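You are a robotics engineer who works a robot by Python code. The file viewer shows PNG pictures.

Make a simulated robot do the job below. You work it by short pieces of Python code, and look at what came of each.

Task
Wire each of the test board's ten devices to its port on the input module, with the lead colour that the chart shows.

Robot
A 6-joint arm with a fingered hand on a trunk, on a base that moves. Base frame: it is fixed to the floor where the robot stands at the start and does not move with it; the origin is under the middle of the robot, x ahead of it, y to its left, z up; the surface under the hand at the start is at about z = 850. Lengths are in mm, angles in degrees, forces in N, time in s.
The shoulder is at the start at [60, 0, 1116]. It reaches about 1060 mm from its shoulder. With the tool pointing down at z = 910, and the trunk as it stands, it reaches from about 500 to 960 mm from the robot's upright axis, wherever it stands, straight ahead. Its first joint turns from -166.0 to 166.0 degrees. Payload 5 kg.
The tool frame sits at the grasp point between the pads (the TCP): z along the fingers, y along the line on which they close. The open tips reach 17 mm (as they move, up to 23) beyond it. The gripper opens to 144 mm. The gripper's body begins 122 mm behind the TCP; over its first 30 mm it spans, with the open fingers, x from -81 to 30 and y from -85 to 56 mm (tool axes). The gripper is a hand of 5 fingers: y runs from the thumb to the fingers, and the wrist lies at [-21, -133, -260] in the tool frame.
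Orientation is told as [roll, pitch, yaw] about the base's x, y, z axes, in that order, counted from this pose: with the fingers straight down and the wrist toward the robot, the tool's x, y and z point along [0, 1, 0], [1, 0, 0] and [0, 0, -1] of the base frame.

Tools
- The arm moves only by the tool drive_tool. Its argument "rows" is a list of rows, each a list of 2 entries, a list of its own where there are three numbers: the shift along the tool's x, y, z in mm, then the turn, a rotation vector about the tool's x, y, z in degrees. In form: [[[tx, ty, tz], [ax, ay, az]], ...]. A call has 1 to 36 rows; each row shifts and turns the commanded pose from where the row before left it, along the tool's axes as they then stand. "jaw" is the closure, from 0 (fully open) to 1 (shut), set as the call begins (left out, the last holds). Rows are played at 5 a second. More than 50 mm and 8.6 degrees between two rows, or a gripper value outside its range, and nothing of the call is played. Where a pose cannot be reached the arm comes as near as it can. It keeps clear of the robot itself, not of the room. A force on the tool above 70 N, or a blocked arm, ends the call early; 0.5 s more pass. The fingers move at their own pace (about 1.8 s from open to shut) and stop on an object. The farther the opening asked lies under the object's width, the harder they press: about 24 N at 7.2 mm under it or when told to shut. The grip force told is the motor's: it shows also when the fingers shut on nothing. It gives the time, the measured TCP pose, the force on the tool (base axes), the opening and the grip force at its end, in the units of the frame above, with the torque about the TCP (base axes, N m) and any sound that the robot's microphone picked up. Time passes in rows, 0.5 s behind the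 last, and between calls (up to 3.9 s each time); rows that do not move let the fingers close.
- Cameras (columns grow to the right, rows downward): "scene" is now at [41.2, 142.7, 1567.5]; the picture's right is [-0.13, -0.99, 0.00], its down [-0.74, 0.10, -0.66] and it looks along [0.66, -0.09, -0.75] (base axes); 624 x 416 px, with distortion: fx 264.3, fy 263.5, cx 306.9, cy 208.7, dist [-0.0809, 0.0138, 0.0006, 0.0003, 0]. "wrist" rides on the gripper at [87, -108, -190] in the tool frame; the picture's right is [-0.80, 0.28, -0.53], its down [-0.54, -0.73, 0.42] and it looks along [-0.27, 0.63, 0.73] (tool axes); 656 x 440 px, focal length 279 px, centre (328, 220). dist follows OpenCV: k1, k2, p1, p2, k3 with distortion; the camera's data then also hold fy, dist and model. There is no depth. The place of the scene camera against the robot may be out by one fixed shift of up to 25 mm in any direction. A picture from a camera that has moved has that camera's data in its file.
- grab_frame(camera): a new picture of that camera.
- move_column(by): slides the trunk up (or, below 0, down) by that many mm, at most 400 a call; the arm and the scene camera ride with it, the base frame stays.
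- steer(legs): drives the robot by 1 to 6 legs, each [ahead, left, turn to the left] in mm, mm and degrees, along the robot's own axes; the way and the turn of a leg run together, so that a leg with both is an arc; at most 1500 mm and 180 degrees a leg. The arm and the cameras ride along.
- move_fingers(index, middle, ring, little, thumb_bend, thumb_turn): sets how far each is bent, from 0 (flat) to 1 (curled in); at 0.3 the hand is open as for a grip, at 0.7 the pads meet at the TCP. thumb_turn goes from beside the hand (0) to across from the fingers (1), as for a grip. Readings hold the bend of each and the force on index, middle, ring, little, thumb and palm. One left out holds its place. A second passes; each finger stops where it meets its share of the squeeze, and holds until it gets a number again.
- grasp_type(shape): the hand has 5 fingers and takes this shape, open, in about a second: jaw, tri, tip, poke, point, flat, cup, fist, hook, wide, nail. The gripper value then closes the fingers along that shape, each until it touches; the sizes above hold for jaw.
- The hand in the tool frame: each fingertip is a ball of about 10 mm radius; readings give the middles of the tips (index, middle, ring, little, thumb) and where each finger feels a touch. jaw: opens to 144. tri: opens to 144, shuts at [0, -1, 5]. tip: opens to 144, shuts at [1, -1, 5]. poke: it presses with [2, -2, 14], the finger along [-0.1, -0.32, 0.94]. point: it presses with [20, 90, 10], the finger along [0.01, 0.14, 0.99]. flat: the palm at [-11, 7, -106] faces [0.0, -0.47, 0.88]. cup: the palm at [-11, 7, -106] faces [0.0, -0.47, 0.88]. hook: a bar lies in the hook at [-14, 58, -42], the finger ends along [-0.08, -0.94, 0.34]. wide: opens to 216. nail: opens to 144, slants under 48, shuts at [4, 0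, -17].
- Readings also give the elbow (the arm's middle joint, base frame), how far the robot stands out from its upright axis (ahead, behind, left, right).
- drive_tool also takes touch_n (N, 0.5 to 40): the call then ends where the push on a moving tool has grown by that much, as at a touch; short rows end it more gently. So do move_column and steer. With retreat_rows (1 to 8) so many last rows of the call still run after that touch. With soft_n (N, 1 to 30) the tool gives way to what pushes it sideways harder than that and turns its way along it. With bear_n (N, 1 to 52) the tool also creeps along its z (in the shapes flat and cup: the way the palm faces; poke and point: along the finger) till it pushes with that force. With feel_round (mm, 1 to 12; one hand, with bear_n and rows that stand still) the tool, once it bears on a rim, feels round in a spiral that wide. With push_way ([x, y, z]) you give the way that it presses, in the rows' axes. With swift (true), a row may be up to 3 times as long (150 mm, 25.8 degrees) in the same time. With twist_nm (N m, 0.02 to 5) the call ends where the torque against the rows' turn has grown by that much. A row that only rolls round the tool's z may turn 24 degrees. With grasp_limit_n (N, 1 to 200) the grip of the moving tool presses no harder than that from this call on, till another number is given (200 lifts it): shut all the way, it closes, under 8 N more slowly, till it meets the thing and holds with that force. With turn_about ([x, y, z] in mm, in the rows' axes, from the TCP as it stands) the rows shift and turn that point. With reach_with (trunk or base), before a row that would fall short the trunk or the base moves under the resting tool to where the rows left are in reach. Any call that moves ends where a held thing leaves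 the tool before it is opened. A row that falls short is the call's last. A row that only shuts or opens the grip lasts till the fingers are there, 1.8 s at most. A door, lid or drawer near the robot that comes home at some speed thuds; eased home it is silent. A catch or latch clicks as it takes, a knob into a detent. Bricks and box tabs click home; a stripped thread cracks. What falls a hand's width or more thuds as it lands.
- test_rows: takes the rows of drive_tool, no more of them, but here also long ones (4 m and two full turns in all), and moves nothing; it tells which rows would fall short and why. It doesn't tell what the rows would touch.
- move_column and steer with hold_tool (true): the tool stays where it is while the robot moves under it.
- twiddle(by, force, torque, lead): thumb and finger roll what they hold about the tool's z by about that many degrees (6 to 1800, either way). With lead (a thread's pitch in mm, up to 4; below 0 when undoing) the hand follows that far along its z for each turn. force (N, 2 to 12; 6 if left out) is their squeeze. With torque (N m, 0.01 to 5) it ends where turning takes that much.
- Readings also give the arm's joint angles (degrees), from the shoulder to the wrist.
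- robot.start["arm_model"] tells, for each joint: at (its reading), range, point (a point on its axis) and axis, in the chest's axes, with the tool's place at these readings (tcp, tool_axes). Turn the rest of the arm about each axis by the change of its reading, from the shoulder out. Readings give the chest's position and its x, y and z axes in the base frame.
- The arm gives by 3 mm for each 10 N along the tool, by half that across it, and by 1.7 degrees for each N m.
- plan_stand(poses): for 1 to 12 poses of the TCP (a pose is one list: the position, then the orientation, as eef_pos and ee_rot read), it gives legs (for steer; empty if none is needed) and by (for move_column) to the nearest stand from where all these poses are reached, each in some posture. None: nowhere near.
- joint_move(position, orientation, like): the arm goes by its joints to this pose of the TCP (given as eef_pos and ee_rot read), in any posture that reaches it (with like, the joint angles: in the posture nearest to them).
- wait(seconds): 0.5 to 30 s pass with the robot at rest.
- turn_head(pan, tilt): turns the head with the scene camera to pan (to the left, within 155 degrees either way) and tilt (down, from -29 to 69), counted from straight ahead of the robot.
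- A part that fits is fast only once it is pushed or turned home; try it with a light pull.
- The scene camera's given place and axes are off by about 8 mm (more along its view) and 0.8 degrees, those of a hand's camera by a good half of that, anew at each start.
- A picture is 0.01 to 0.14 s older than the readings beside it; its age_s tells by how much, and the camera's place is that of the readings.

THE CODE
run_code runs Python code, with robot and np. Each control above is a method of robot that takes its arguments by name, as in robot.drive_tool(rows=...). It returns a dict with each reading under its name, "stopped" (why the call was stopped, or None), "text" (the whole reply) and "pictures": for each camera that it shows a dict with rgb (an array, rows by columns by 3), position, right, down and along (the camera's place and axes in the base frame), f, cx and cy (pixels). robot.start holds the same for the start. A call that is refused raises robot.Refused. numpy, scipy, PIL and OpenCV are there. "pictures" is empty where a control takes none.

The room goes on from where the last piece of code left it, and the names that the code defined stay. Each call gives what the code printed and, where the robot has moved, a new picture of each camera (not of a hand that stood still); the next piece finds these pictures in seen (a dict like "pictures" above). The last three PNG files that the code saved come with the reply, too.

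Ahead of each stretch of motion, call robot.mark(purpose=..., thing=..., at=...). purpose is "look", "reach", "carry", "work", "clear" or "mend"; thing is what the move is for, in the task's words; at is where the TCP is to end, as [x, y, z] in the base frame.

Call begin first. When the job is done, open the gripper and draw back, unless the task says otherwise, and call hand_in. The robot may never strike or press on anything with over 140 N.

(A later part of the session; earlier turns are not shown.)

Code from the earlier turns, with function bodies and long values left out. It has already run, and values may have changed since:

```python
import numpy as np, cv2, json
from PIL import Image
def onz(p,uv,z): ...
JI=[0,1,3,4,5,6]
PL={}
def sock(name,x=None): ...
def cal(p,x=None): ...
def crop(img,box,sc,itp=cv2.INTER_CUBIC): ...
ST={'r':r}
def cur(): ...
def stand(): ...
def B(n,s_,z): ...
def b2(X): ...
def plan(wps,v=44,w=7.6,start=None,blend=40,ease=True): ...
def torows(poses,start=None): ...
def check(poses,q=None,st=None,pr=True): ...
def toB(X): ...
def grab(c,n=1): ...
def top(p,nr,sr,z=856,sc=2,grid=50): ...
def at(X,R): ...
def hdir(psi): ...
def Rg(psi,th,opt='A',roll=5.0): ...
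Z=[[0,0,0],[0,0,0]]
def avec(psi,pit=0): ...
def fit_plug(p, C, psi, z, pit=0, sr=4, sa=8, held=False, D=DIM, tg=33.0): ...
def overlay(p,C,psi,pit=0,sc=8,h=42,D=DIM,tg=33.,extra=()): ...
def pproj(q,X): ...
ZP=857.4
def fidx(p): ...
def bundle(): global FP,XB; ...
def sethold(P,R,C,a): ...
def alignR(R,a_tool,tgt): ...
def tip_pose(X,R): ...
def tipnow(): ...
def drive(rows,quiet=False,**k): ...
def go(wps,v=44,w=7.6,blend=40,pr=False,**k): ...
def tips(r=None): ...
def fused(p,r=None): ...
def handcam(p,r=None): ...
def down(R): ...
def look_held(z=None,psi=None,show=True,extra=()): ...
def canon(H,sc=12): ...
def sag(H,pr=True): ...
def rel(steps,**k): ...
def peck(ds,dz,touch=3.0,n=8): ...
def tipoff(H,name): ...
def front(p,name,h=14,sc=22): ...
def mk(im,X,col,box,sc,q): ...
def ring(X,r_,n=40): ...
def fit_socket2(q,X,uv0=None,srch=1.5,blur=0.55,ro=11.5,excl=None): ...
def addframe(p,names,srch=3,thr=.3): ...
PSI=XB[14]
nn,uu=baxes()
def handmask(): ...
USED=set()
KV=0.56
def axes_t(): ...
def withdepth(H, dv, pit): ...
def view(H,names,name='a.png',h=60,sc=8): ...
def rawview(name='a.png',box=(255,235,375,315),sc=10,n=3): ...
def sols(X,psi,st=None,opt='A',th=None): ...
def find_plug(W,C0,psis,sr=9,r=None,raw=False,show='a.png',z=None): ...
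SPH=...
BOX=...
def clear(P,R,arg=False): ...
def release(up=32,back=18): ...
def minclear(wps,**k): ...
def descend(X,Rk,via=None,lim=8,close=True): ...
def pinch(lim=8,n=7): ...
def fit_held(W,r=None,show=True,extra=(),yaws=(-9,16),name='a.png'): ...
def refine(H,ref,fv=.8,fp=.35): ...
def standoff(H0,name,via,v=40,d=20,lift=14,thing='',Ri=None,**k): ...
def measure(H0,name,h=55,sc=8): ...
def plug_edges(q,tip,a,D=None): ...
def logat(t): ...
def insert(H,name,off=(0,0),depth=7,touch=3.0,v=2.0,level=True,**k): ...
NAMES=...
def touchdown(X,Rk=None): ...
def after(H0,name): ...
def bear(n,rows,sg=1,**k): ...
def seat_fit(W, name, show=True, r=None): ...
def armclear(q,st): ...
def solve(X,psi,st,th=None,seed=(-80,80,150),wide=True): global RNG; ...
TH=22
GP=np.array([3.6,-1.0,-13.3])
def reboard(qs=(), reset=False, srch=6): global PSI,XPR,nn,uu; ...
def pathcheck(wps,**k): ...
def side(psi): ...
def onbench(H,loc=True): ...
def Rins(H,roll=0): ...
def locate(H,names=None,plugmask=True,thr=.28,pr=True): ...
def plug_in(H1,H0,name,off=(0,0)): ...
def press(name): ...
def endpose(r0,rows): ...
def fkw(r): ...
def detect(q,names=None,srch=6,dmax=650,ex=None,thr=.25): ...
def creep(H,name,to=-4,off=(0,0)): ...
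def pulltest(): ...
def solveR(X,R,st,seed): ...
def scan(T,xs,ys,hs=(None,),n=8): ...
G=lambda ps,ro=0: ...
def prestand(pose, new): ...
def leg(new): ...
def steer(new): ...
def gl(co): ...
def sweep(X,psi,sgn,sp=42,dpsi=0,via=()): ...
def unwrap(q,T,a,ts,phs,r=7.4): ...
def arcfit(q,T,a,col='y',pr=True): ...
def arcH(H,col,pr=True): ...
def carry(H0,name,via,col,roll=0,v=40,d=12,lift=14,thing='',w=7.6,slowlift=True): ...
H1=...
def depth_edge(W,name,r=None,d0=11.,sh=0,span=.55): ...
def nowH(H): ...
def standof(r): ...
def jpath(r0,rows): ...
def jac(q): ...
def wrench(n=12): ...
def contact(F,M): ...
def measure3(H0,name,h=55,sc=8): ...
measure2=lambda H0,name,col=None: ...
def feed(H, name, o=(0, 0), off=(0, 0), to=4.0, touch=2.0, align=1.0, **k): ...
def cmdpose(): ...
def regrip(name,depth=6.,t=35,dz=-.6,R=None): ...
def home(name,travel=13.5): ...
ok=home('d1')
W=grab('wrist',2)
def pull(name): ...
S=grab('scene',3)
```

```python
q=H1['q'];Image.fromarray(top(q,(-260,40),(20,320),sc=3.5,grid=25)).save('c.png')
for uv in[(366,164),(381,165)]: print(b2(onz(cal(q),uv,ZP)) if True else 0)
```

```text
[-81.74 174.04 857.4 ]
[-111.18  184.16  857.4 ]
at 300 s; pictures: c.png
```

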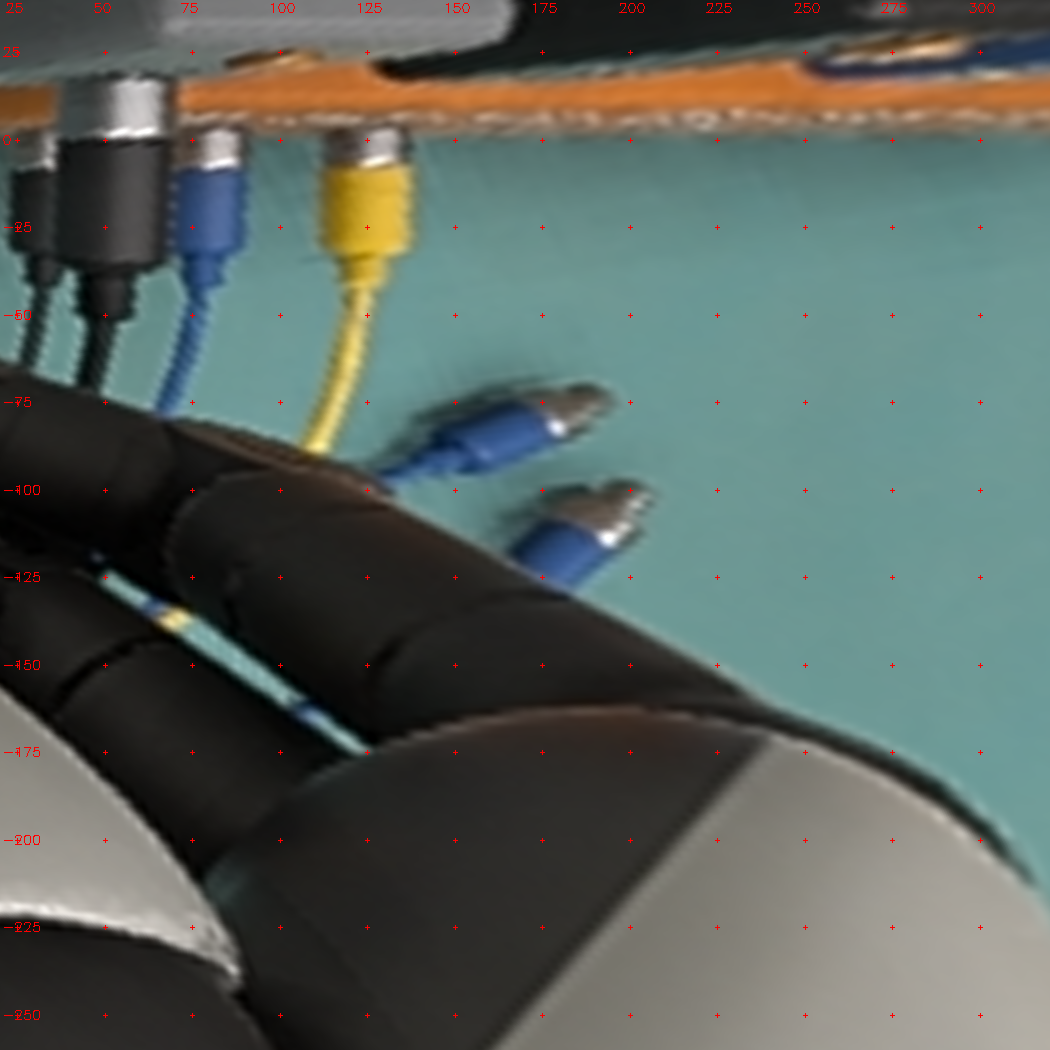

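```python
BOX0=list(BOX)
def setbox(skip=()):
    global BOX
    BOX=list(BOX0)
    for nm in sorted(USED):
        if nm in skip: continue
        b=b2(sock(nm));BOX.append(((-33,b[1]-7,b[2]-7),(0,b[1]+7,b[2]+7)));BOX.append(((-55,b[1]-3,b[2]-4),(-33,b[1]+3,b[2]+3)))
setbox(['d1'])
Ca,pa=find_plug(H1['q'],B(-85,162,ZP),np.arange(-75,-45,5.),raw=True,sr=5,show='a.png')
Cb,pb=find_plug(H1['q'],B(-123,177,ZP),np.arange(-55,-25,5.),raw=True,sr=5,show='b.png')
hov=at(B(-127,180,ZP+42),G(-40));P,R=cur();wv=[at(B(-165,-50,1025),G(-8)),at(B(-160,150,950),G(-34)),hov]
print(pathcheck([(P+[0,0,32*.55]-nn*18*.25,R),(P+[0,0,32]-nn*18,R)]+wv,blend=30))
for h in(-25,-30,-35,-40,-50): print(h,[clear(*at(B(-85,162,ZP+z),G(h)),arg=True) for z in(0,10)],clear(*at(B(-123,177,ZP),G(h)),arg=True))
```

```text
plug [-85.95 156.12 857.4 ] psi -63.6 score 0.75
plug [-121.32  174.11  857.4 ] psi -42.2 score 0.58
n 12 end q [19.0, 48.0, 77.0, -69.0, 77.0, 127.0] max err 0.0001 min sv 0.3 max dq 8.8 qmin [-8.0, 15.0, 77.0, -70.0, 67.0, 114.0] qmax [19.0, 48.0, 110.0, -68.0, 77.0, 128.0]
clear [21, 34, 46, 70, 91, 90, 93, 106, 102, 85, 57, 39]
21.332412614076972
-25 [(1.8, (np.int64(14), np.int64(5))), (3.2, (np.int64(14), np.int64(5)))] (40.9, (np.int64(14), np.int64(6)))
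-30 [(-2.9, (np.int64(4), np.int64(25))), (-2.5, (np.int64(4), np.int64(25)))] (35.1, (np.int64(4), np.int64(25)))
-35 [(-9.7, (np.int64(4), np.int64(25))), (-9.0, (np.int64(4), np.int64(25)))] (28.3, (np.int64(4), np.int64(25)))
-40 [(-15.9, (np.int64(4), np.int64(25))), (-13.4, (np.int64(4), np.int64(25)))] (22.1, (np.int64(4), np.int64(25)))
-50 [(-17.0, (np.int64(4), np.int64(25))), (-13.6, (np.int64(4), np.int64(25)))] (11.6, (np.int64(4), np.int64(25)))
at 300 s; pictures: a.png, b.png
```

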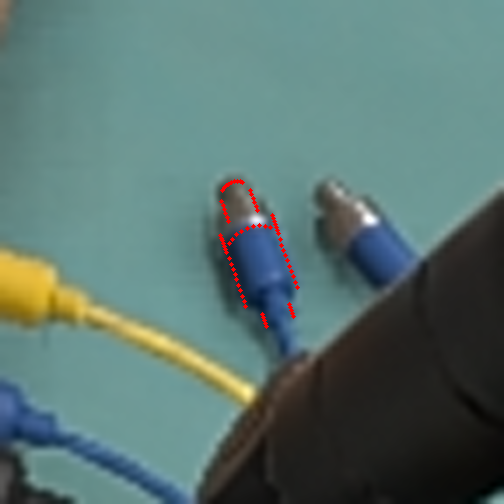

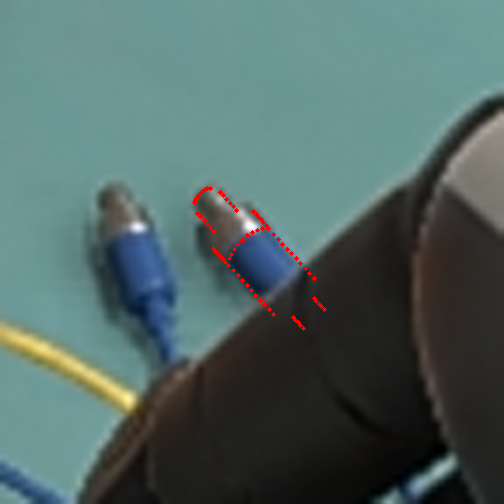

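```python
w0=release();setbox()
robot.mark(purpose='reach',thing='second blue lead',at=hov[0].tolist())
r=go(w0+wv,blend=30)
W=grab('wrist',2);S=grab('scene',3)
Cb,pb=find_plug(W,Cb,np.arange(-55,-25,5.),sr=7,show=None);Ca,pa=find_plug(W,Ca,np.arange(-75,-45,5.),sr=7,show=None)
Image.fromarray(top(handcam(W)[0],(-300,20),(-60,320),sc=3,grid=25)).save('b.png')
Image.fromarray(top(S,(-460,60),(-300,560),sc=1.5)).save('c.png')
print({n:depth_edge(W,n) for n in('p1','p2','p3')})
```

```text
t 305.6 rot [22.0, 0.6, -129.8] F [-0.1, -0.3, 0.7] Fm None M [0.03, -0.05, -0.01] w 26.9 g 0.1 ff [0.0, 0.0] stop  []
plug [-121.54  172.7   857.4 ] psi -45.4 score 0.45
plug [-85.33 155.93 857.4 ] psi -63.1 score 0.64
{'p1': np.float64(18.8), 'p2': np.float64(18.8), 'p3': np.float64(18.8)}
at 306 s; pictures: scene, wrist, b.png, c.png
```

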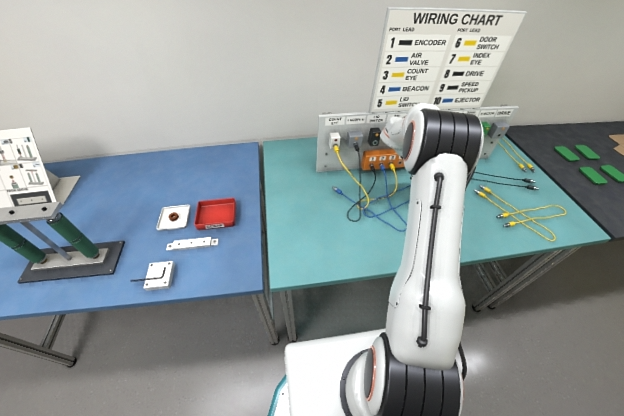

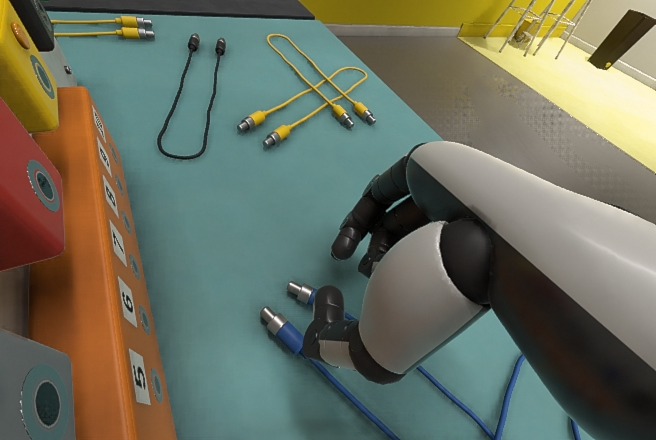

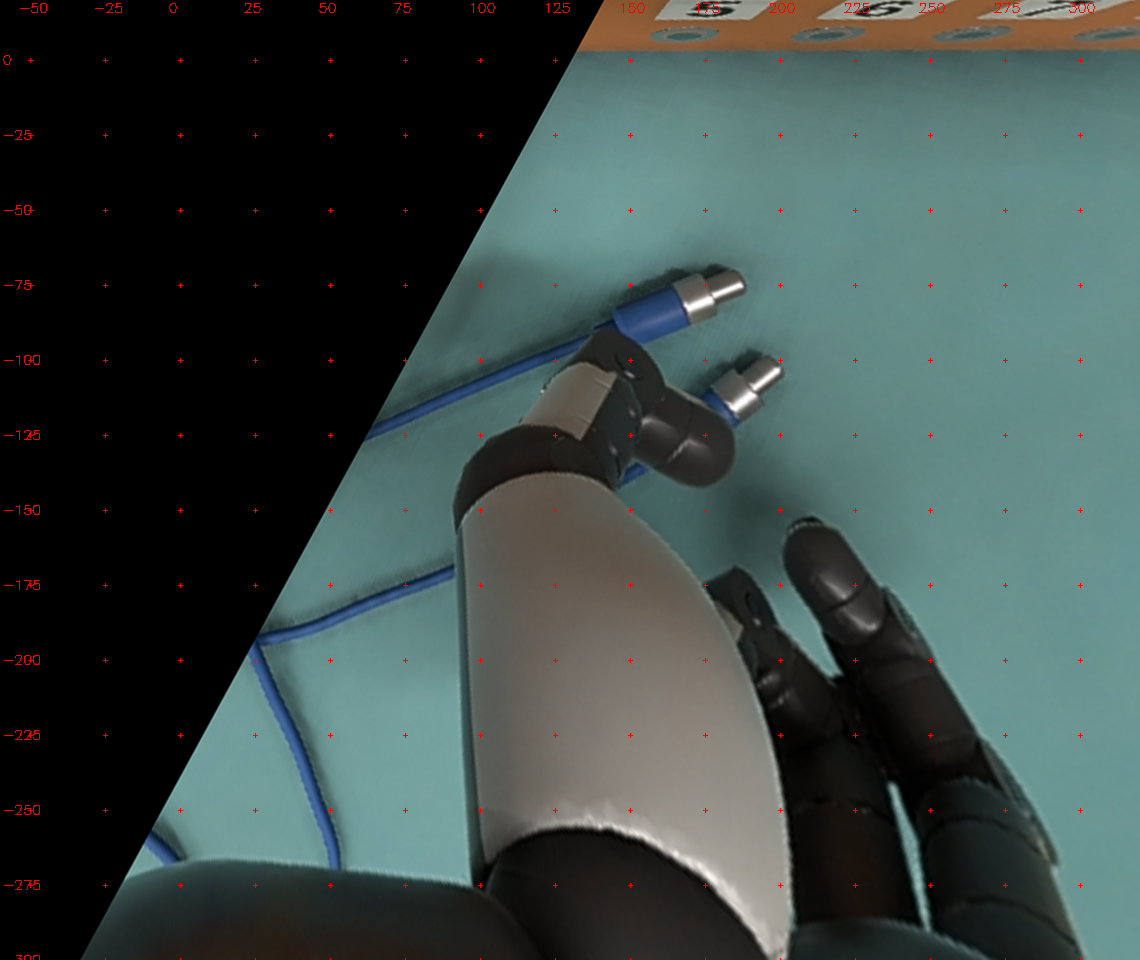

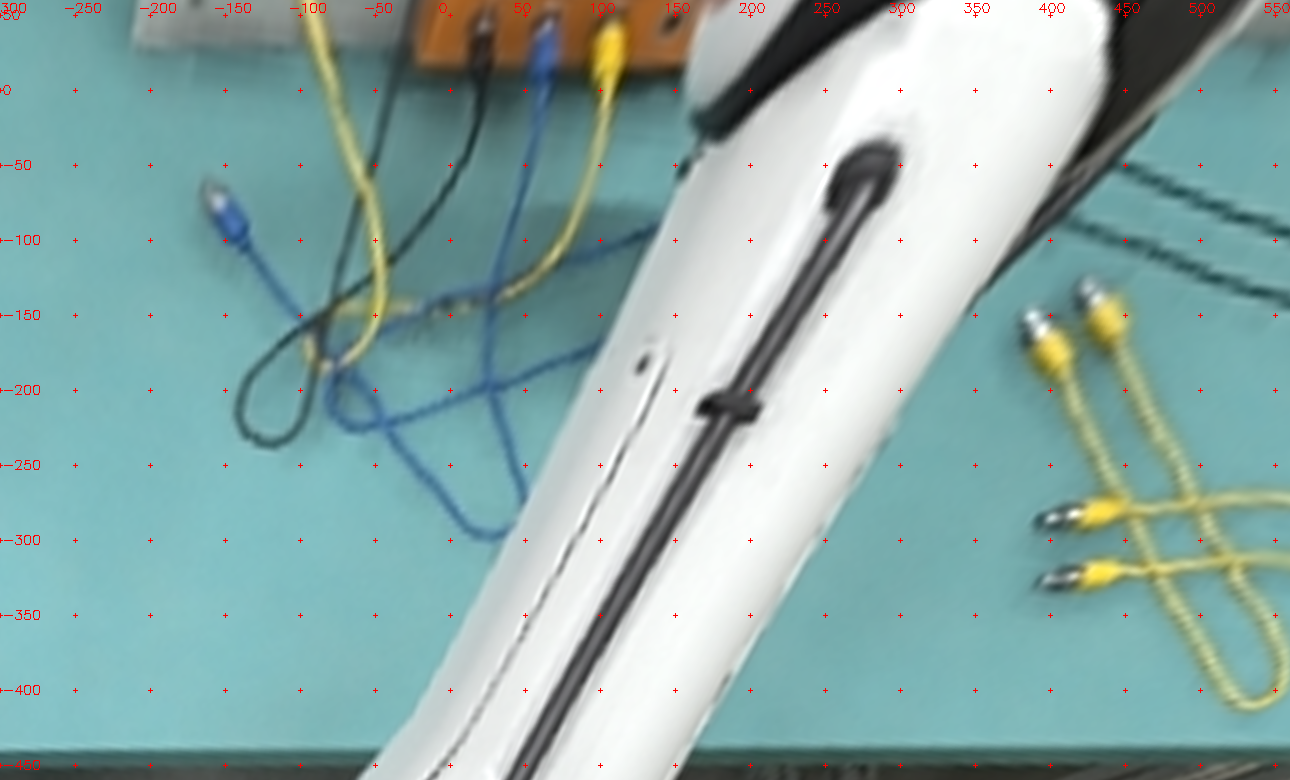

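```python
reboard([handcam(W)[0]])
robot.mark(purpose='reach',thing='spare end of the second blue lead',at=at(Cb-side(pb)*22,G(pb))[0].tolist())
Cn=sweep(Cb,pb,+1,sp=42,dpsi=-12)
W=grab('wrist',2);C,ps=find_plug(W,Cn,np.arange(-80,-35,5.));print(b2(Cn))
```

```text
seen ['p5', 'p6', 'p7', 'p8', 'p9', 'd6', 'd7']
board shift [-0.37, 0.25, 0.11] cost 8.1 of 47 frames [[-0.1, 0.2, -0.0], [0.0, -0.0, 0.4]]
clear 18
t 308.0 rot [21.9, 0.1, -147.8] F [0.4, -0.5, -0.5] Fm None M [0.01, -0.01, 0.06] w 26.9 g 0.1 ff [0.0, 0.0] stop  []
TCP [-143.21  193.65  850.9 ] tipsB [-166.06  202.82  867.23] [-122.7   178.46  868.52] touch [] B
plug [-138.79  182.47  857.4 ] psi -59.1 score 0.54
[-136.01  185.08  857.4 ]
at 309 s; pictures: scene, wrist, a.png
```

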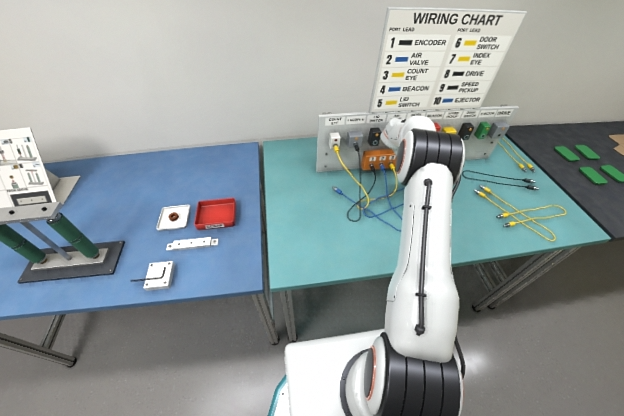

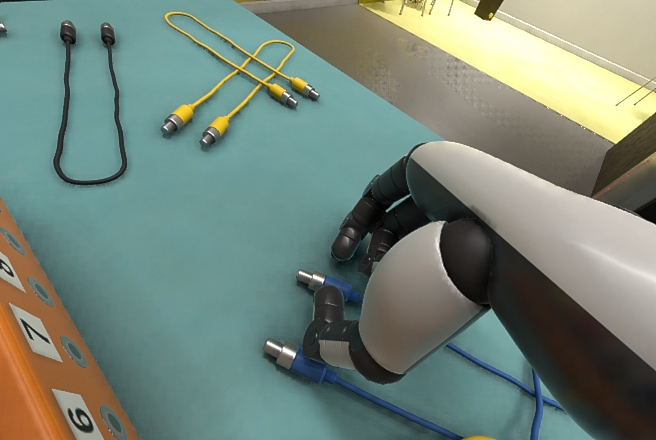

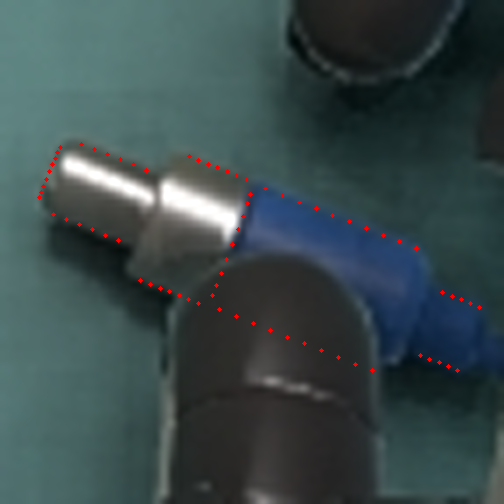

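```python
touchdown(C-side(ps)*6.5,G(ps-4));r=pinch(8,6)
H0=onbench(fit_held(grab('wrist',2)),loc=False)
```

```text
t 310.4 rot [22.1, -0.4, -152.8] F [-0.9, 0.3, 1.4] Fm None M [-0.04, -0.03, -0.02] w 27.0 g 0.1 ff [0.0, 1.5] stop stopped in row 7: the force on the tool changed by as much as was aske []
TCP [-144.4  184.8  844.3] tipsB [-166.65  189.76  860.22] [-123.42  173.39  861.58] touch [[-1.6, -16.1, -6.9]] B [-130.95  175.    849.98]
t 313.4 rot [22.1, -0.3, -152.8] F [-0.4, 1.1, 3.1] Fm [-0.14, 0.2, 3.3] M [0.02, 0.01, -0.01] w 8.3 g 8.3 ff [7.5, 8.7] stop  []
TCP [-144.87  186.67  844.1 ] tipsB [-157.84  190.37  861.19] [-130.33  176.22  861.16] touch [[4.2, 5.1, -14.9], [2.7, -10.0, -13.8]] B [-150.17  186.95  859.51] [-136.53  180.41  857.85]
held: fwd 0.1 left 1.02 yaw 5.0 (tip left 3.91) score 0.54
on bench: dv -0.57 pit -0.06
at 314 s; pictures: scene, wrist, a.png
```

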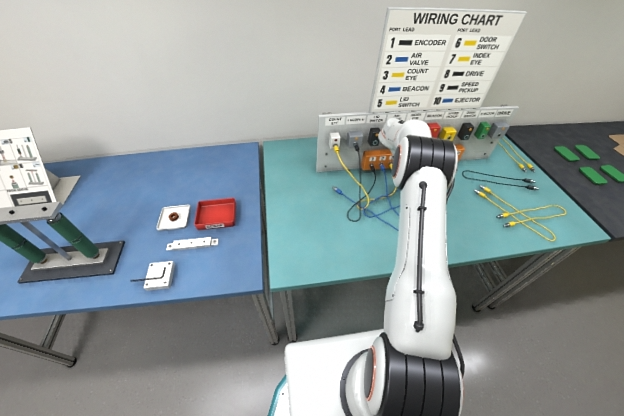

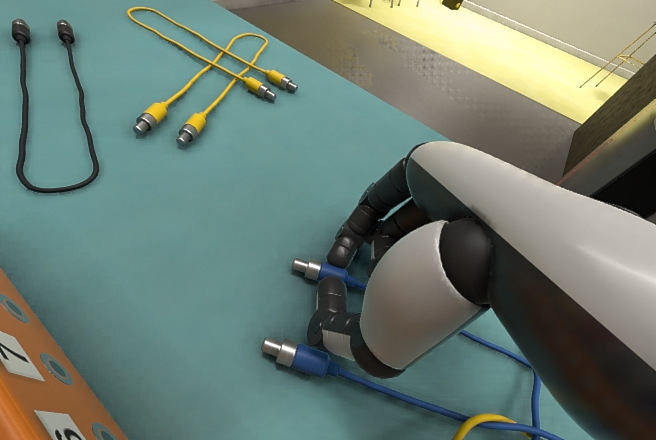

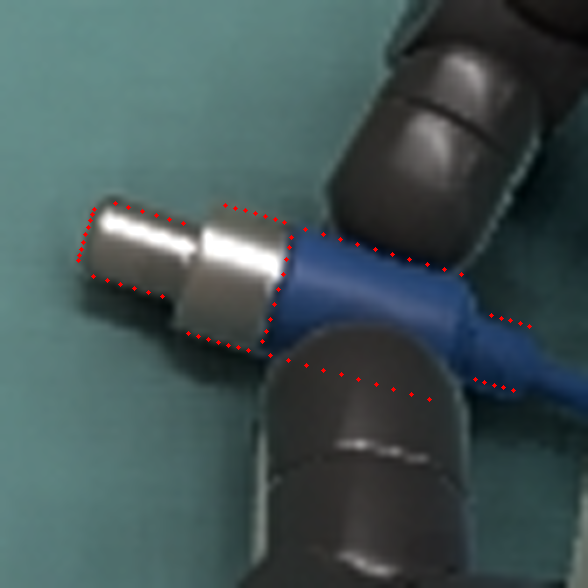

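```python
P,R=cur();T_=at(B(-275,186,ZP+1.5),G(-86))
robot.mark(purpose='carry',thing='spare end of the second blue lead, out from under the ports',at=T_[0].tolist())
r=go([(P+[0,0,12],R),(T_[0]+[0,0,11],T_[1]),T_],v=34,blend=12)
drive([Z,Z],jaw=.82,quiet=True)
lft=side(pa);th0=Ca-hdir(pa)*1+lft*19.5
def thumbat(X,psi,th=None,z=0):
    R=Rg(psi,th or TH,roll=0);return at(np.array([X[0],X[1],ZP+z])-side(psi)*24,R)
for h in(-15,-20,-25):
    for t_ in(22,27): print(h,t_,clear(*thumbat(th0,h,t_,5),arg=True),clear(*thumbat(th0,h,t_,30),arg=True))
```

```text
t 315.2 rot [22.3, -0.2, -176.3] F [-0.5, -0.6, 0.6] Fm None M [0.05, 0.01, -0.03] w 8.1 g 3.6 ff [3.0, 3.1] stop  []
-15 22 (8.4, (np.int64(16), np.int64(5))) (19.4, (np.int64(4), np.int64(25)))
-15 27 (9.4, (np.int64(16), np.int64(5))) (20.2, (np.int64(16), np.int64(5)))
-20 22 (4.6, (np.int64(4), np.int64(25))) (14.8, (np.int64(4), np.int64(25)))
-20 27 (6.6, (np.int64(16), np.int64(5))) (18.4, (np.int64(16), np.int64(5)))
-25 22 (-1.4, (np.int64(4), np.int64(25))) (11.2, (np.int64(4), np.int64(25)))
-25 27 (4.7, (np.int64(16), np.int64(5))) (17.2, (np.int64(16), np.int64(5)))
at 317 s; pictures: scene, wrist
```

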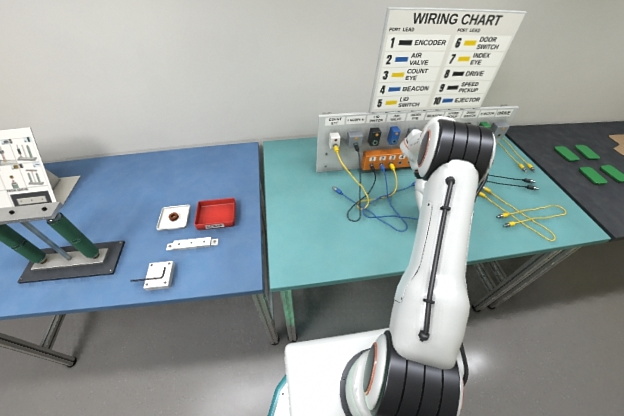

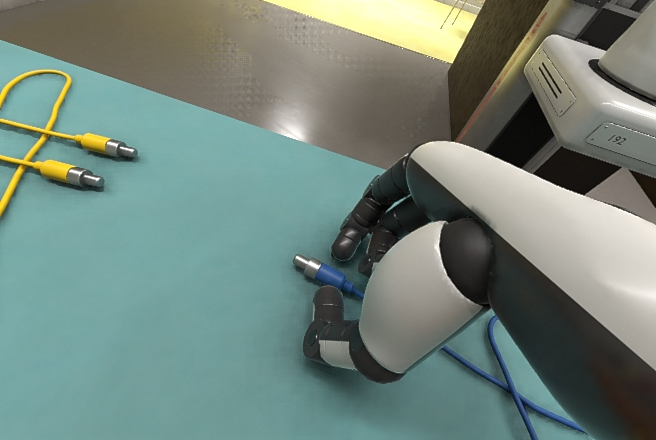

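```python
PL['B2b']=find_plug(grab('wrist',1),B(-275,186,ZP),np.arange(-105,-70,5.),show=None)
P,R=cur();pre=[(P+[0,0,24],R),at(B(-150,180,ZP+45),Rg(-40,24,roll=0)),thumbat(th0,-20,25,32),thumbat(th0,-20,25,17)]
d2_=side(pa-14);sw=[thumbat(th0,-20,25,5.5),thumbat(th0-lft*18,-35,24,5),thumbat(th0-lft*18-d2_*18,-54,23,4.5),thumbat(th0-lft*18-d2_*37,-76,22,4.5)]
print(pathcheck(pre,blend=20));print(pathcheck(sw,v=10,blend=4,start=pre[-1]) if 0 else [round(clear(*p)) for p in plan(sw,v=10,blend=4,start=pre[-1])])
robot.mark(purpose='reach',thing='second blue lead',at=sw[-1][0].tolist())
r=go(pre,blend=20);W=grab('wrist',1);find_plug(W,Ca,np.arange(-75,-45,5.),sr=7);tips();print(b2(th0))
```

```text
plug [-272.71  186.79  857.4 ] psi -95.2 score 0.66
n 11 end q [19.0, 48.0, 83.0, -74.0, 56.0, 131.0] max err 0.0 min sv 0.29 max dq 5.9 qmin [19.0, 45.0, 76.0, -74.0, 56.0, 130.0] qmax [25.0, 50.0, 84.0, -64.0, 103.0, 143.0]
clear [89, 87, 87, 88, 86, 75, 66, 54, 37, 22, 10]
10.149579453098383
[8, 8, 11, 10, 8, 9, 10, -2, -12, -16]
t 319.9 rot [25.2, 0.4, -109.8] F [-0.6, -0.4, -0.8] Fm None M [-0.01, 0.0, 0.0] w 26.2 g 0.2 ff [0.0, 0.0] stop  []
plug [-88.43 160.02 857.4 ] psi -59.9 score 0.65
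TCP [-75.56 169.19 859.  ] tipsB [-89.54 189.27 874.68] [-69.23 144.79 875.79] touch [] B
[-67.31 148.24 857.4 ]
at 320 s; pictures: scene, wrist, a.png
```

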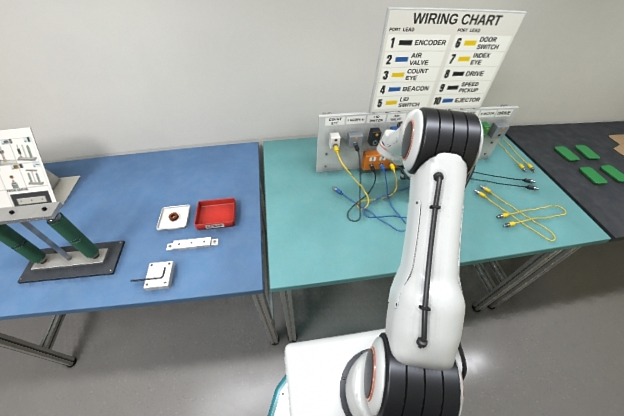

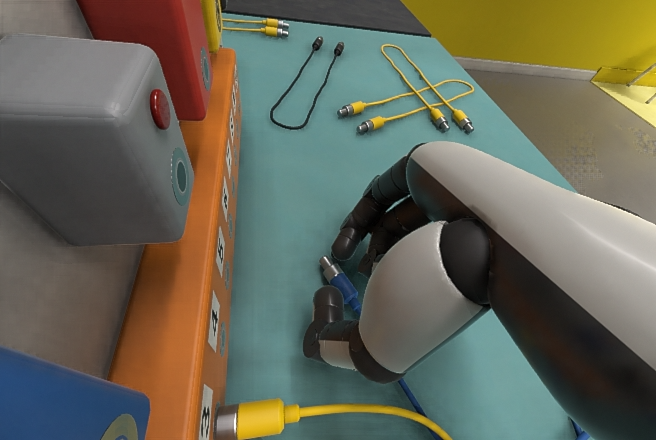

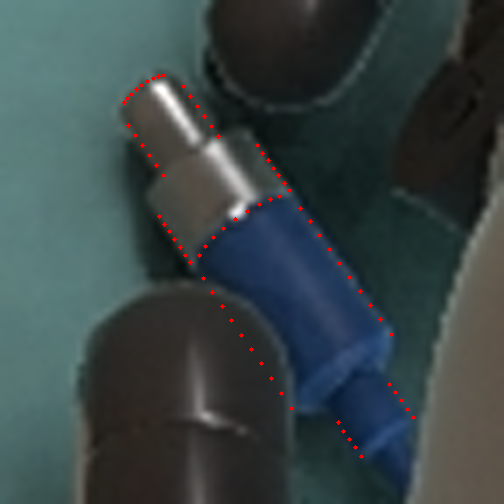

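```python
Ca,pa=B(-88.4,160,ZP),-59.9;lft=side(pa);th0=Ca-hdir(pa)*7+lft*19.8;dd=-nn*.98+uu*.18
th1=th0+dd*56
sw=[thumbat(th0,-20,25,9),thumbat(th0,-20,25,5),thumbat(th0+dd*30,-20,24,4.5),thumbat(th0+dd*48,-24,23,4.5),thumbat(th1+hdir(pa)*3,-58,22,4.5)]
c=pathcheck(sw,v=13,blend=5);assert c>3
for n_ in(-140,-150,-160): print(n_,[round(clear(*at(B(n_,175,ZP),G(h)))) for h in(-55,-60,-65,-70,-75,-80)])
r=go(sw,v=13,blend=5,touch_n=6);tips()
W=grab('wrist',2);C,ps=find_plug(W,th1-lft*17+hdir(pa)*7,np.arange(-95,-35,5.),sr=11)
```

```text
n 11 end q [18.0, 57.0, 67.0, -68.0, 92.0, 133.0] max err 0.0 min sv 0.26 max dq 7.4 qmin [18.0, 45.0, 67.0, -76.0, 53.0, 133.0] qmax [20.0, 57.0, 90.0, -68.0, 92.0, 135.0]
clear [8, 14, 25, 36, 45, 48, 45, 39, 35, 32, 30]
-140 [24, 16, 3, -9, -20, -29]
-150 [34, 25, 12, 0, -11, -21]
-160 [44, 35, 22, 9, -2, -13]
t 323.7 rot [22.1, 0.2, -148.0] F [0.6, -0.1, -0.7] Fm None M [0.02, 0.0, 0.0] w 26.2 g 0.0 ff [0.1, 0.1] stop  []
TCP [-147.77  171.33  848.3 ] tipsB [-170.73  179.22  864.26] [-127.25  156.86  865.23] touch [] B
plug [-145.22  166.55  857.4 ] psi -93.5 score 0.58
at 324 s; pictures: scene, wrist, a.png
```

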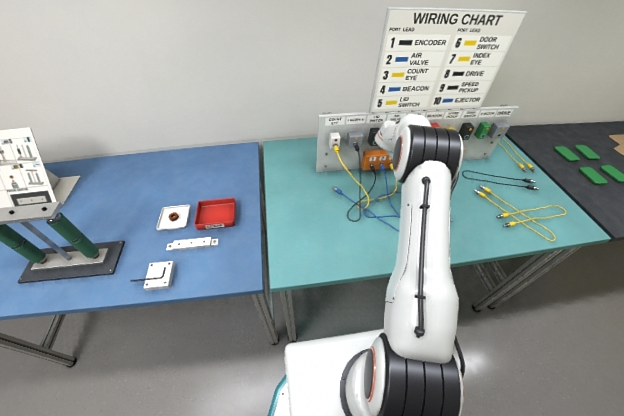

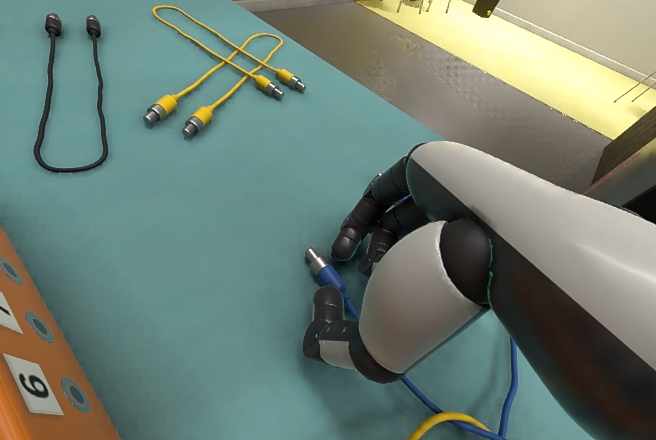

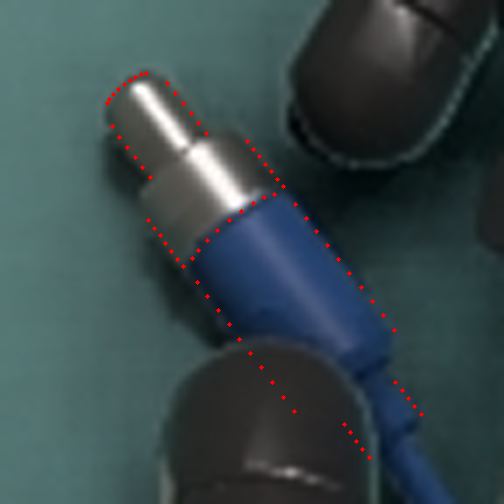

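```python
for ro in(0,8,10,12,14,16):
    for h in(-90,-95):
        p=at(C+[0,0,15*np.sin(np.radians(ro))],G(h,ro));o=check([p],pr=False)[0];X=toB(p[0]+SPH[:,:3]@p[1].T)
        print(ro,h,clear(*p,arg=True),round(armclear(o[0],stand())),np.round(o[0][JI]),'low',np.round(np.sort(X[:,2]-SPH[:,3]-850)[:4],1))
Image.fromarray(crop(grab('scene',3)['rgb'],(350,95,470,215),8)).save('b.png')
```

```text
0 -90 (-35.8, (np.int64(4), np.int64(24))) -41 [ 20.  93.   2. -96. 157.  99.] low [-0.   0.1  7.8  8.8]
0 -95 (-36.1, (np.int64(4), np.int64(24))) -29 [ 21.  92.   2. -91. 156. 107.] low [-0.   0.1  7.8  8.8]
8 -90 (-4.0, (np.int64(4), np.int64(24))) -4 [ 21.  70.  41. -64. 116. 138.] low [-1.2  3.7  5.2 16.6]
8 -95 (-9.5, (np.int64(4), np.int64(24))) -10 [ 21.  74.  33. -67. 124. 136.] low [-1.2  3.7  5.2 16.6]
10 -90 (4.6, (np.int64(4), np.int64(24))) 4 [ 21.  67.  46. -61. 111. 142.] low [-1.5  2.3  6.5 18.7]
10 -95 (-1.5, (np.int64(4), np.int64(24))) -2 [ 22.  70.  39. -62. 118. 141.] low [-1.5  2.3  6.5 18.7]
12 -90 (13.2, (np.int64(4), np.int64(24))) 13 [ 21.  64.  49. -58. 107. 145.] low [-1.9  1.   7.8 20.8]
12 -95 (6.7, (np.int64(4), np.int64(24))) 6 [ 22.  67.  44. -59. 112. 145.] low [-1.9  1.   7.8 20.8]
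14 -90 (21.8, (np.int64(4), np.int64(24))) 22 [ 21.  62.  53. -55. 102. 148.] low [-2.2 -0.3  9.1 22.5]
14 -95 (14.9, (np.int64(4), np.int64(24))) 14 [ 22.  65.  48. -56. 107. 149.] low [-2.2 -0.3  9.1 22.5]
16 -90 (30.4, (np.int64(4), np.int64(24))) 30 [ 22.  60.  57. -53.  98. 151.] low [-2.5 -1.6 10.3 20.4]
16 -95 (23.2, (np.int64(4), np.int64(24))) 21 [ 22.  63.  52. -54. 103. 152.] low [-2.5 -1.6 10.3 20.4]
at 324 s; pictures: b.png
```

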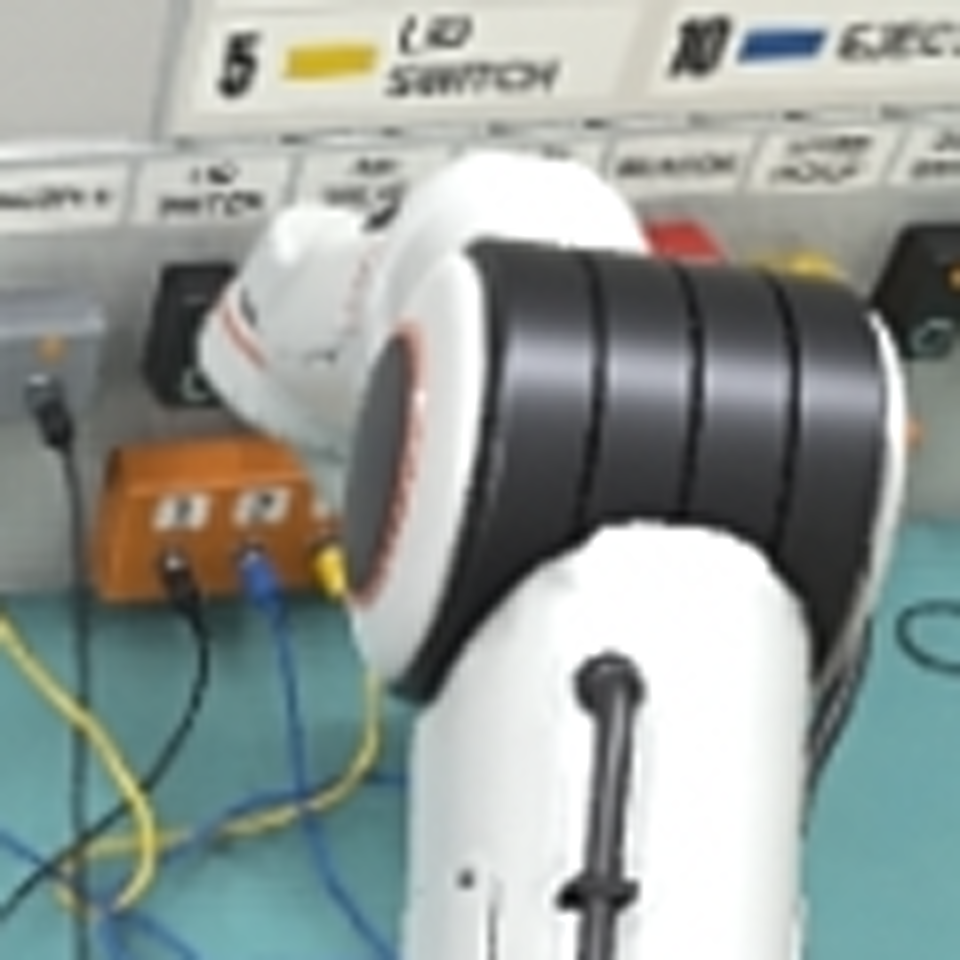

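```python
Rk=G(ps-2,12);X=C-side(ps)*3.5
wp=[at(X+[0,0,8]-side(ps)*1,G(-72,8)),at(X+[0,0,10],Rk)]
c=pathcheck(wp,v=10,w=7,blend=3);assert c>3
r=go(wp,v=10,w=7,blend=3,quiet=True)
P,R=cur();T_=at(X,Rk)[0];T_[2]=P[2];r=go([(T_+[0,0,-2],Rk),(T_+[0,0,-9],Rk)],v=2.5,touch_n=2.5,blend=2);tips()
r=pinch(12,7)
H0=onbench(fit_held(grab('wrist',3)))
```

```text
n 7 end q [22.0, 66.0, 45.0, -59.0, 113.0, 146.0] max err 0.0 min sv 0.16 max dq 5.2 qmin [18.0, 57.0, 45.0, -66.0, 92.0, 134.0] qmax [22.0, 66.0, 66.0, -59.0, 113.0, 146.0]
clear [30, 31, 32, 25, 19, 13, 10]
t 327.0 rot [22.3, 11.7, 175.0] F [0.5, 0.7, 1.2] Fm None M [0.05, 0.02, 0.0] w 26.2 g 0.0 ff [1.4, 0.0] stop stopped in row 5: the force on the tool changed by as much as was aske []
TCP [-148.39  167.16  850.3 ] tipsB [-173.27  159.14  861.04] [-127.08  167.2   871.83] touch [[-4.0, 28.1, -8.8]] B [-175.53  155.08  851.09]
t 330.2 rot [22.3, 12.0, 175.0] F [0.0, 0.3, 3.6] Fm [0.11, 0.23, 3.44] M [0.03, 0.01, 0.02] w 5.3 g 12.1 ff [11.0, 12.1] stop  []
TCP [-146.91  167.5   848.  ] tipsB [-160.89  163.17  861.97] [-133.67  166.63  868.72] touch [[4.5, 5.0, -10.2], [3.4, -9.3, -10.9]] B [-154.06  166.5   857.86] [-140.11  167.73  861.06]
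held: fwd 0.2 left 3.45 yaw 1.9 (tip left 4.57) score 0.51
no sockets
on bench: dv -4.43 pit -0.70
at 330 s; pictures: scene, wrist, a.png
```

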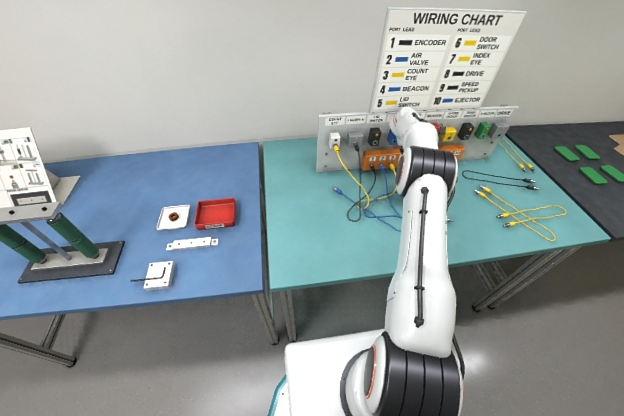

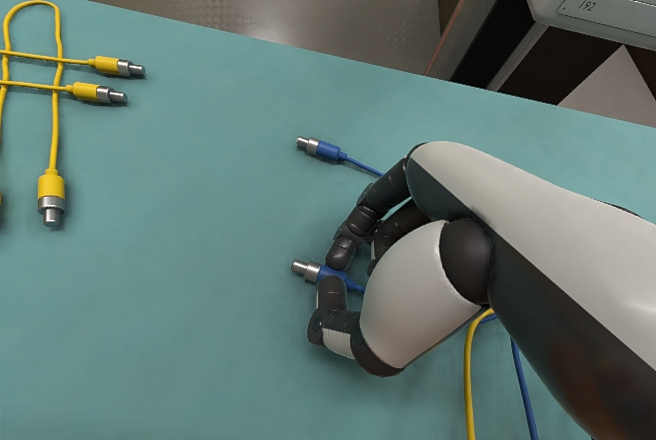

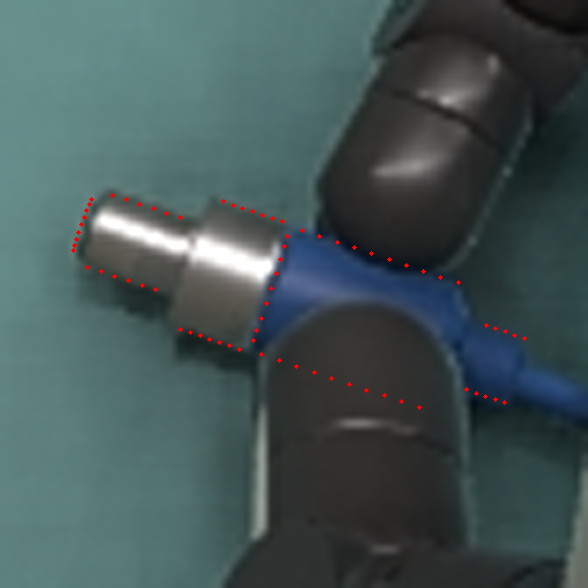

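```python
def onbench(H,loc=False):
    if loc: H=locate(H)
    a0,lf,up=axes_t();k=(H['R']@(up+KV*lf))[2]
    G_=withdepth(H,(ZP-(H['P']+H['R']@H['c'])[2])/k,-np.degrees(np.arcsin((H['R']@H['a'])[2]))/k);print('on bench: dv %.2f pit %.2f'%(G_['dv'],G_['pit']));return G_
H0=onbench(fit_held(grab('wrist',3),show=False))
H1=carry(H0,'p4',[(B(-135,185,888),G(-58,15))],'b',roll=18,thing='blue lead to port 4',v=30,d=11)
print({n:depth_edge(H1['W'],n) for n in('p1','p2','p3')});[seat_fit(H1['W'],n,show=False) for n in('p1','p2','p3')]
```

```text
held: fwd 0.2 left 3.45 yaw 1.9 (tip left 4.57) score 0.51
on bench: dv -4.05 pit -0.64
n 19 end q [25.0, 43.0, 82.0, -31.0, 38.0, 84.0] max err 0.0002 min sv 0.16 max dq 10.6 qmin [21.0, 37.0, 46.0, -59.0, 34.0, 84.0] qmax [26.0, 66.0, 92.0, -31.0, 112.0, 146.0]
clearance 8.9
t 334.3 rot [22.0, 18.0, -86.5] F [0.0, 0.2, -0.2] Fm None M [-0.02, -0.01, 0.0] w 5.0 g 12.1 ff [11.2, 11.0] stop  []
TCP [-43.63 119.32 882.7 ] tipsB [-45.8  135.16 895.08] [-46.42 108.6  904.67] touch [[3.0, 4.9, -9.7], [3.1, -9.7, -10.9]] B [-44.72 127.08 890.81] [-44.66 113.54 896.41]
held: fwd 0.2 left 3.99 yaw -0.3 (tip left 3.82) score 0.58
no sockets
dv -4.83 pit 0.75 tip [-11.68   0.67  -2.62] w 5.0
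reading-aim [-1.2   0.2  -2.82]
{'p1': np.float64(11.5), 'p2': np.float64(11.0), 'p3': np.float64(11.4)}
seat: depth 11.3 nose-left -1.1 shift 0.5 score 0.15
seat: depth 11.3 nose-left -0.7 shift 0.4 score 0.48
seat: depth 11.8 nose-left -1.3 shift 0.4 score 0.68
at 334 s; pictures: scene, wrist, a.png
```

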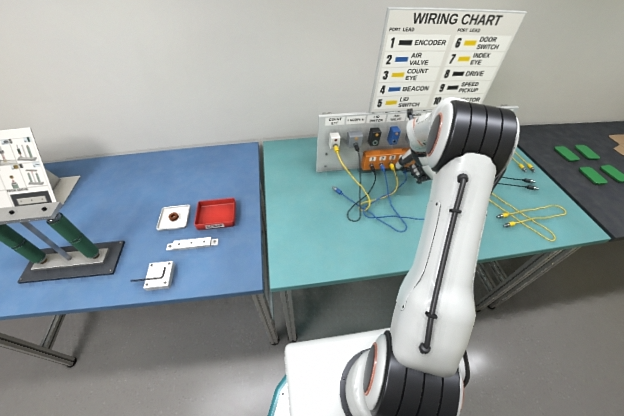

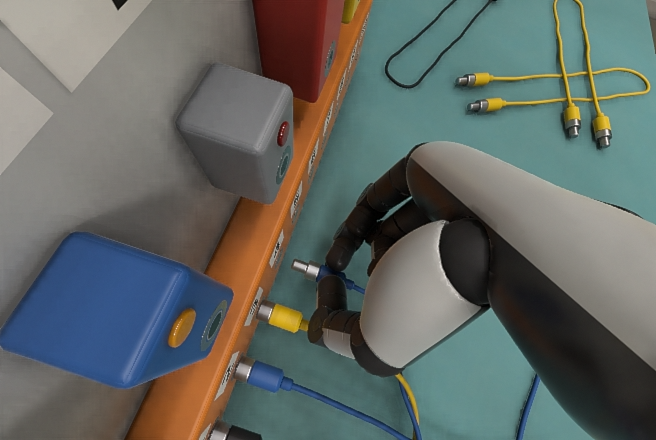

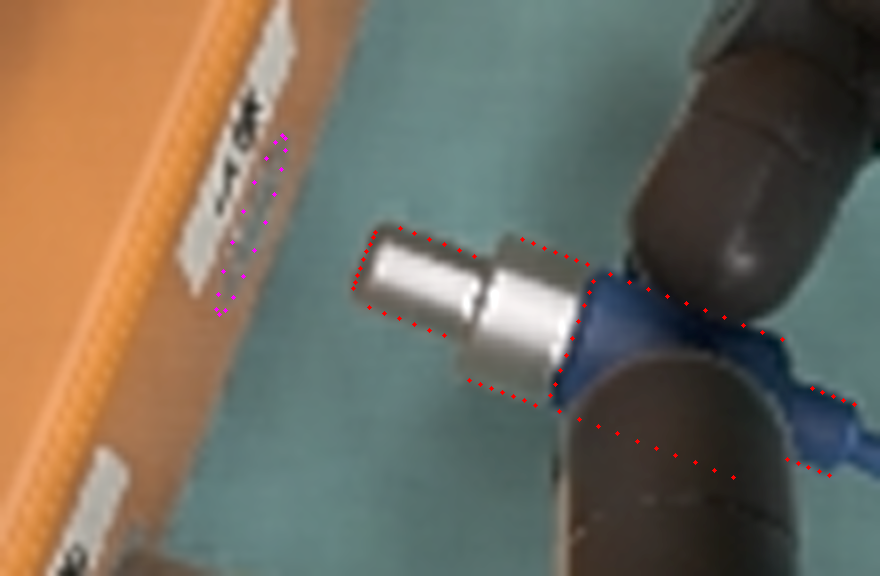

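```python
d=feed(H1,'p4',o=(.1,-.3),off=(.3,0),to=5,touch=2.3)
```

```text
t 337.0 rot [21.4, 18.0, -85.0] F [-0.3, 0.7, -0.1] Fm None M [0.01, 0.0, 0.01] w 5.0 g 12.2 ff [9.5, 11.3] stop stopped in row 11: the force on the tool changed by as much as was ask []
rows 11 tip [ 2.47  1.83 -0.2 ] edge depth 2.8
TCP [-29.11 120.87 886.2 ] tipsB [-30.69 136.77 898.6 ] [-31.99 110.23 908.2 ] touch [[1.7, 4.6, -9.3], [2.4, -8.6, -10.9]] B [-30.96 128.1  893.6 ] [-30.83 116.09 899.34]
held: fwd 0.1 left 4.20 yaw 0.3 (tip left 4.39) score 0.64
at 337 s; pictures: scene, wrist, a.png
```

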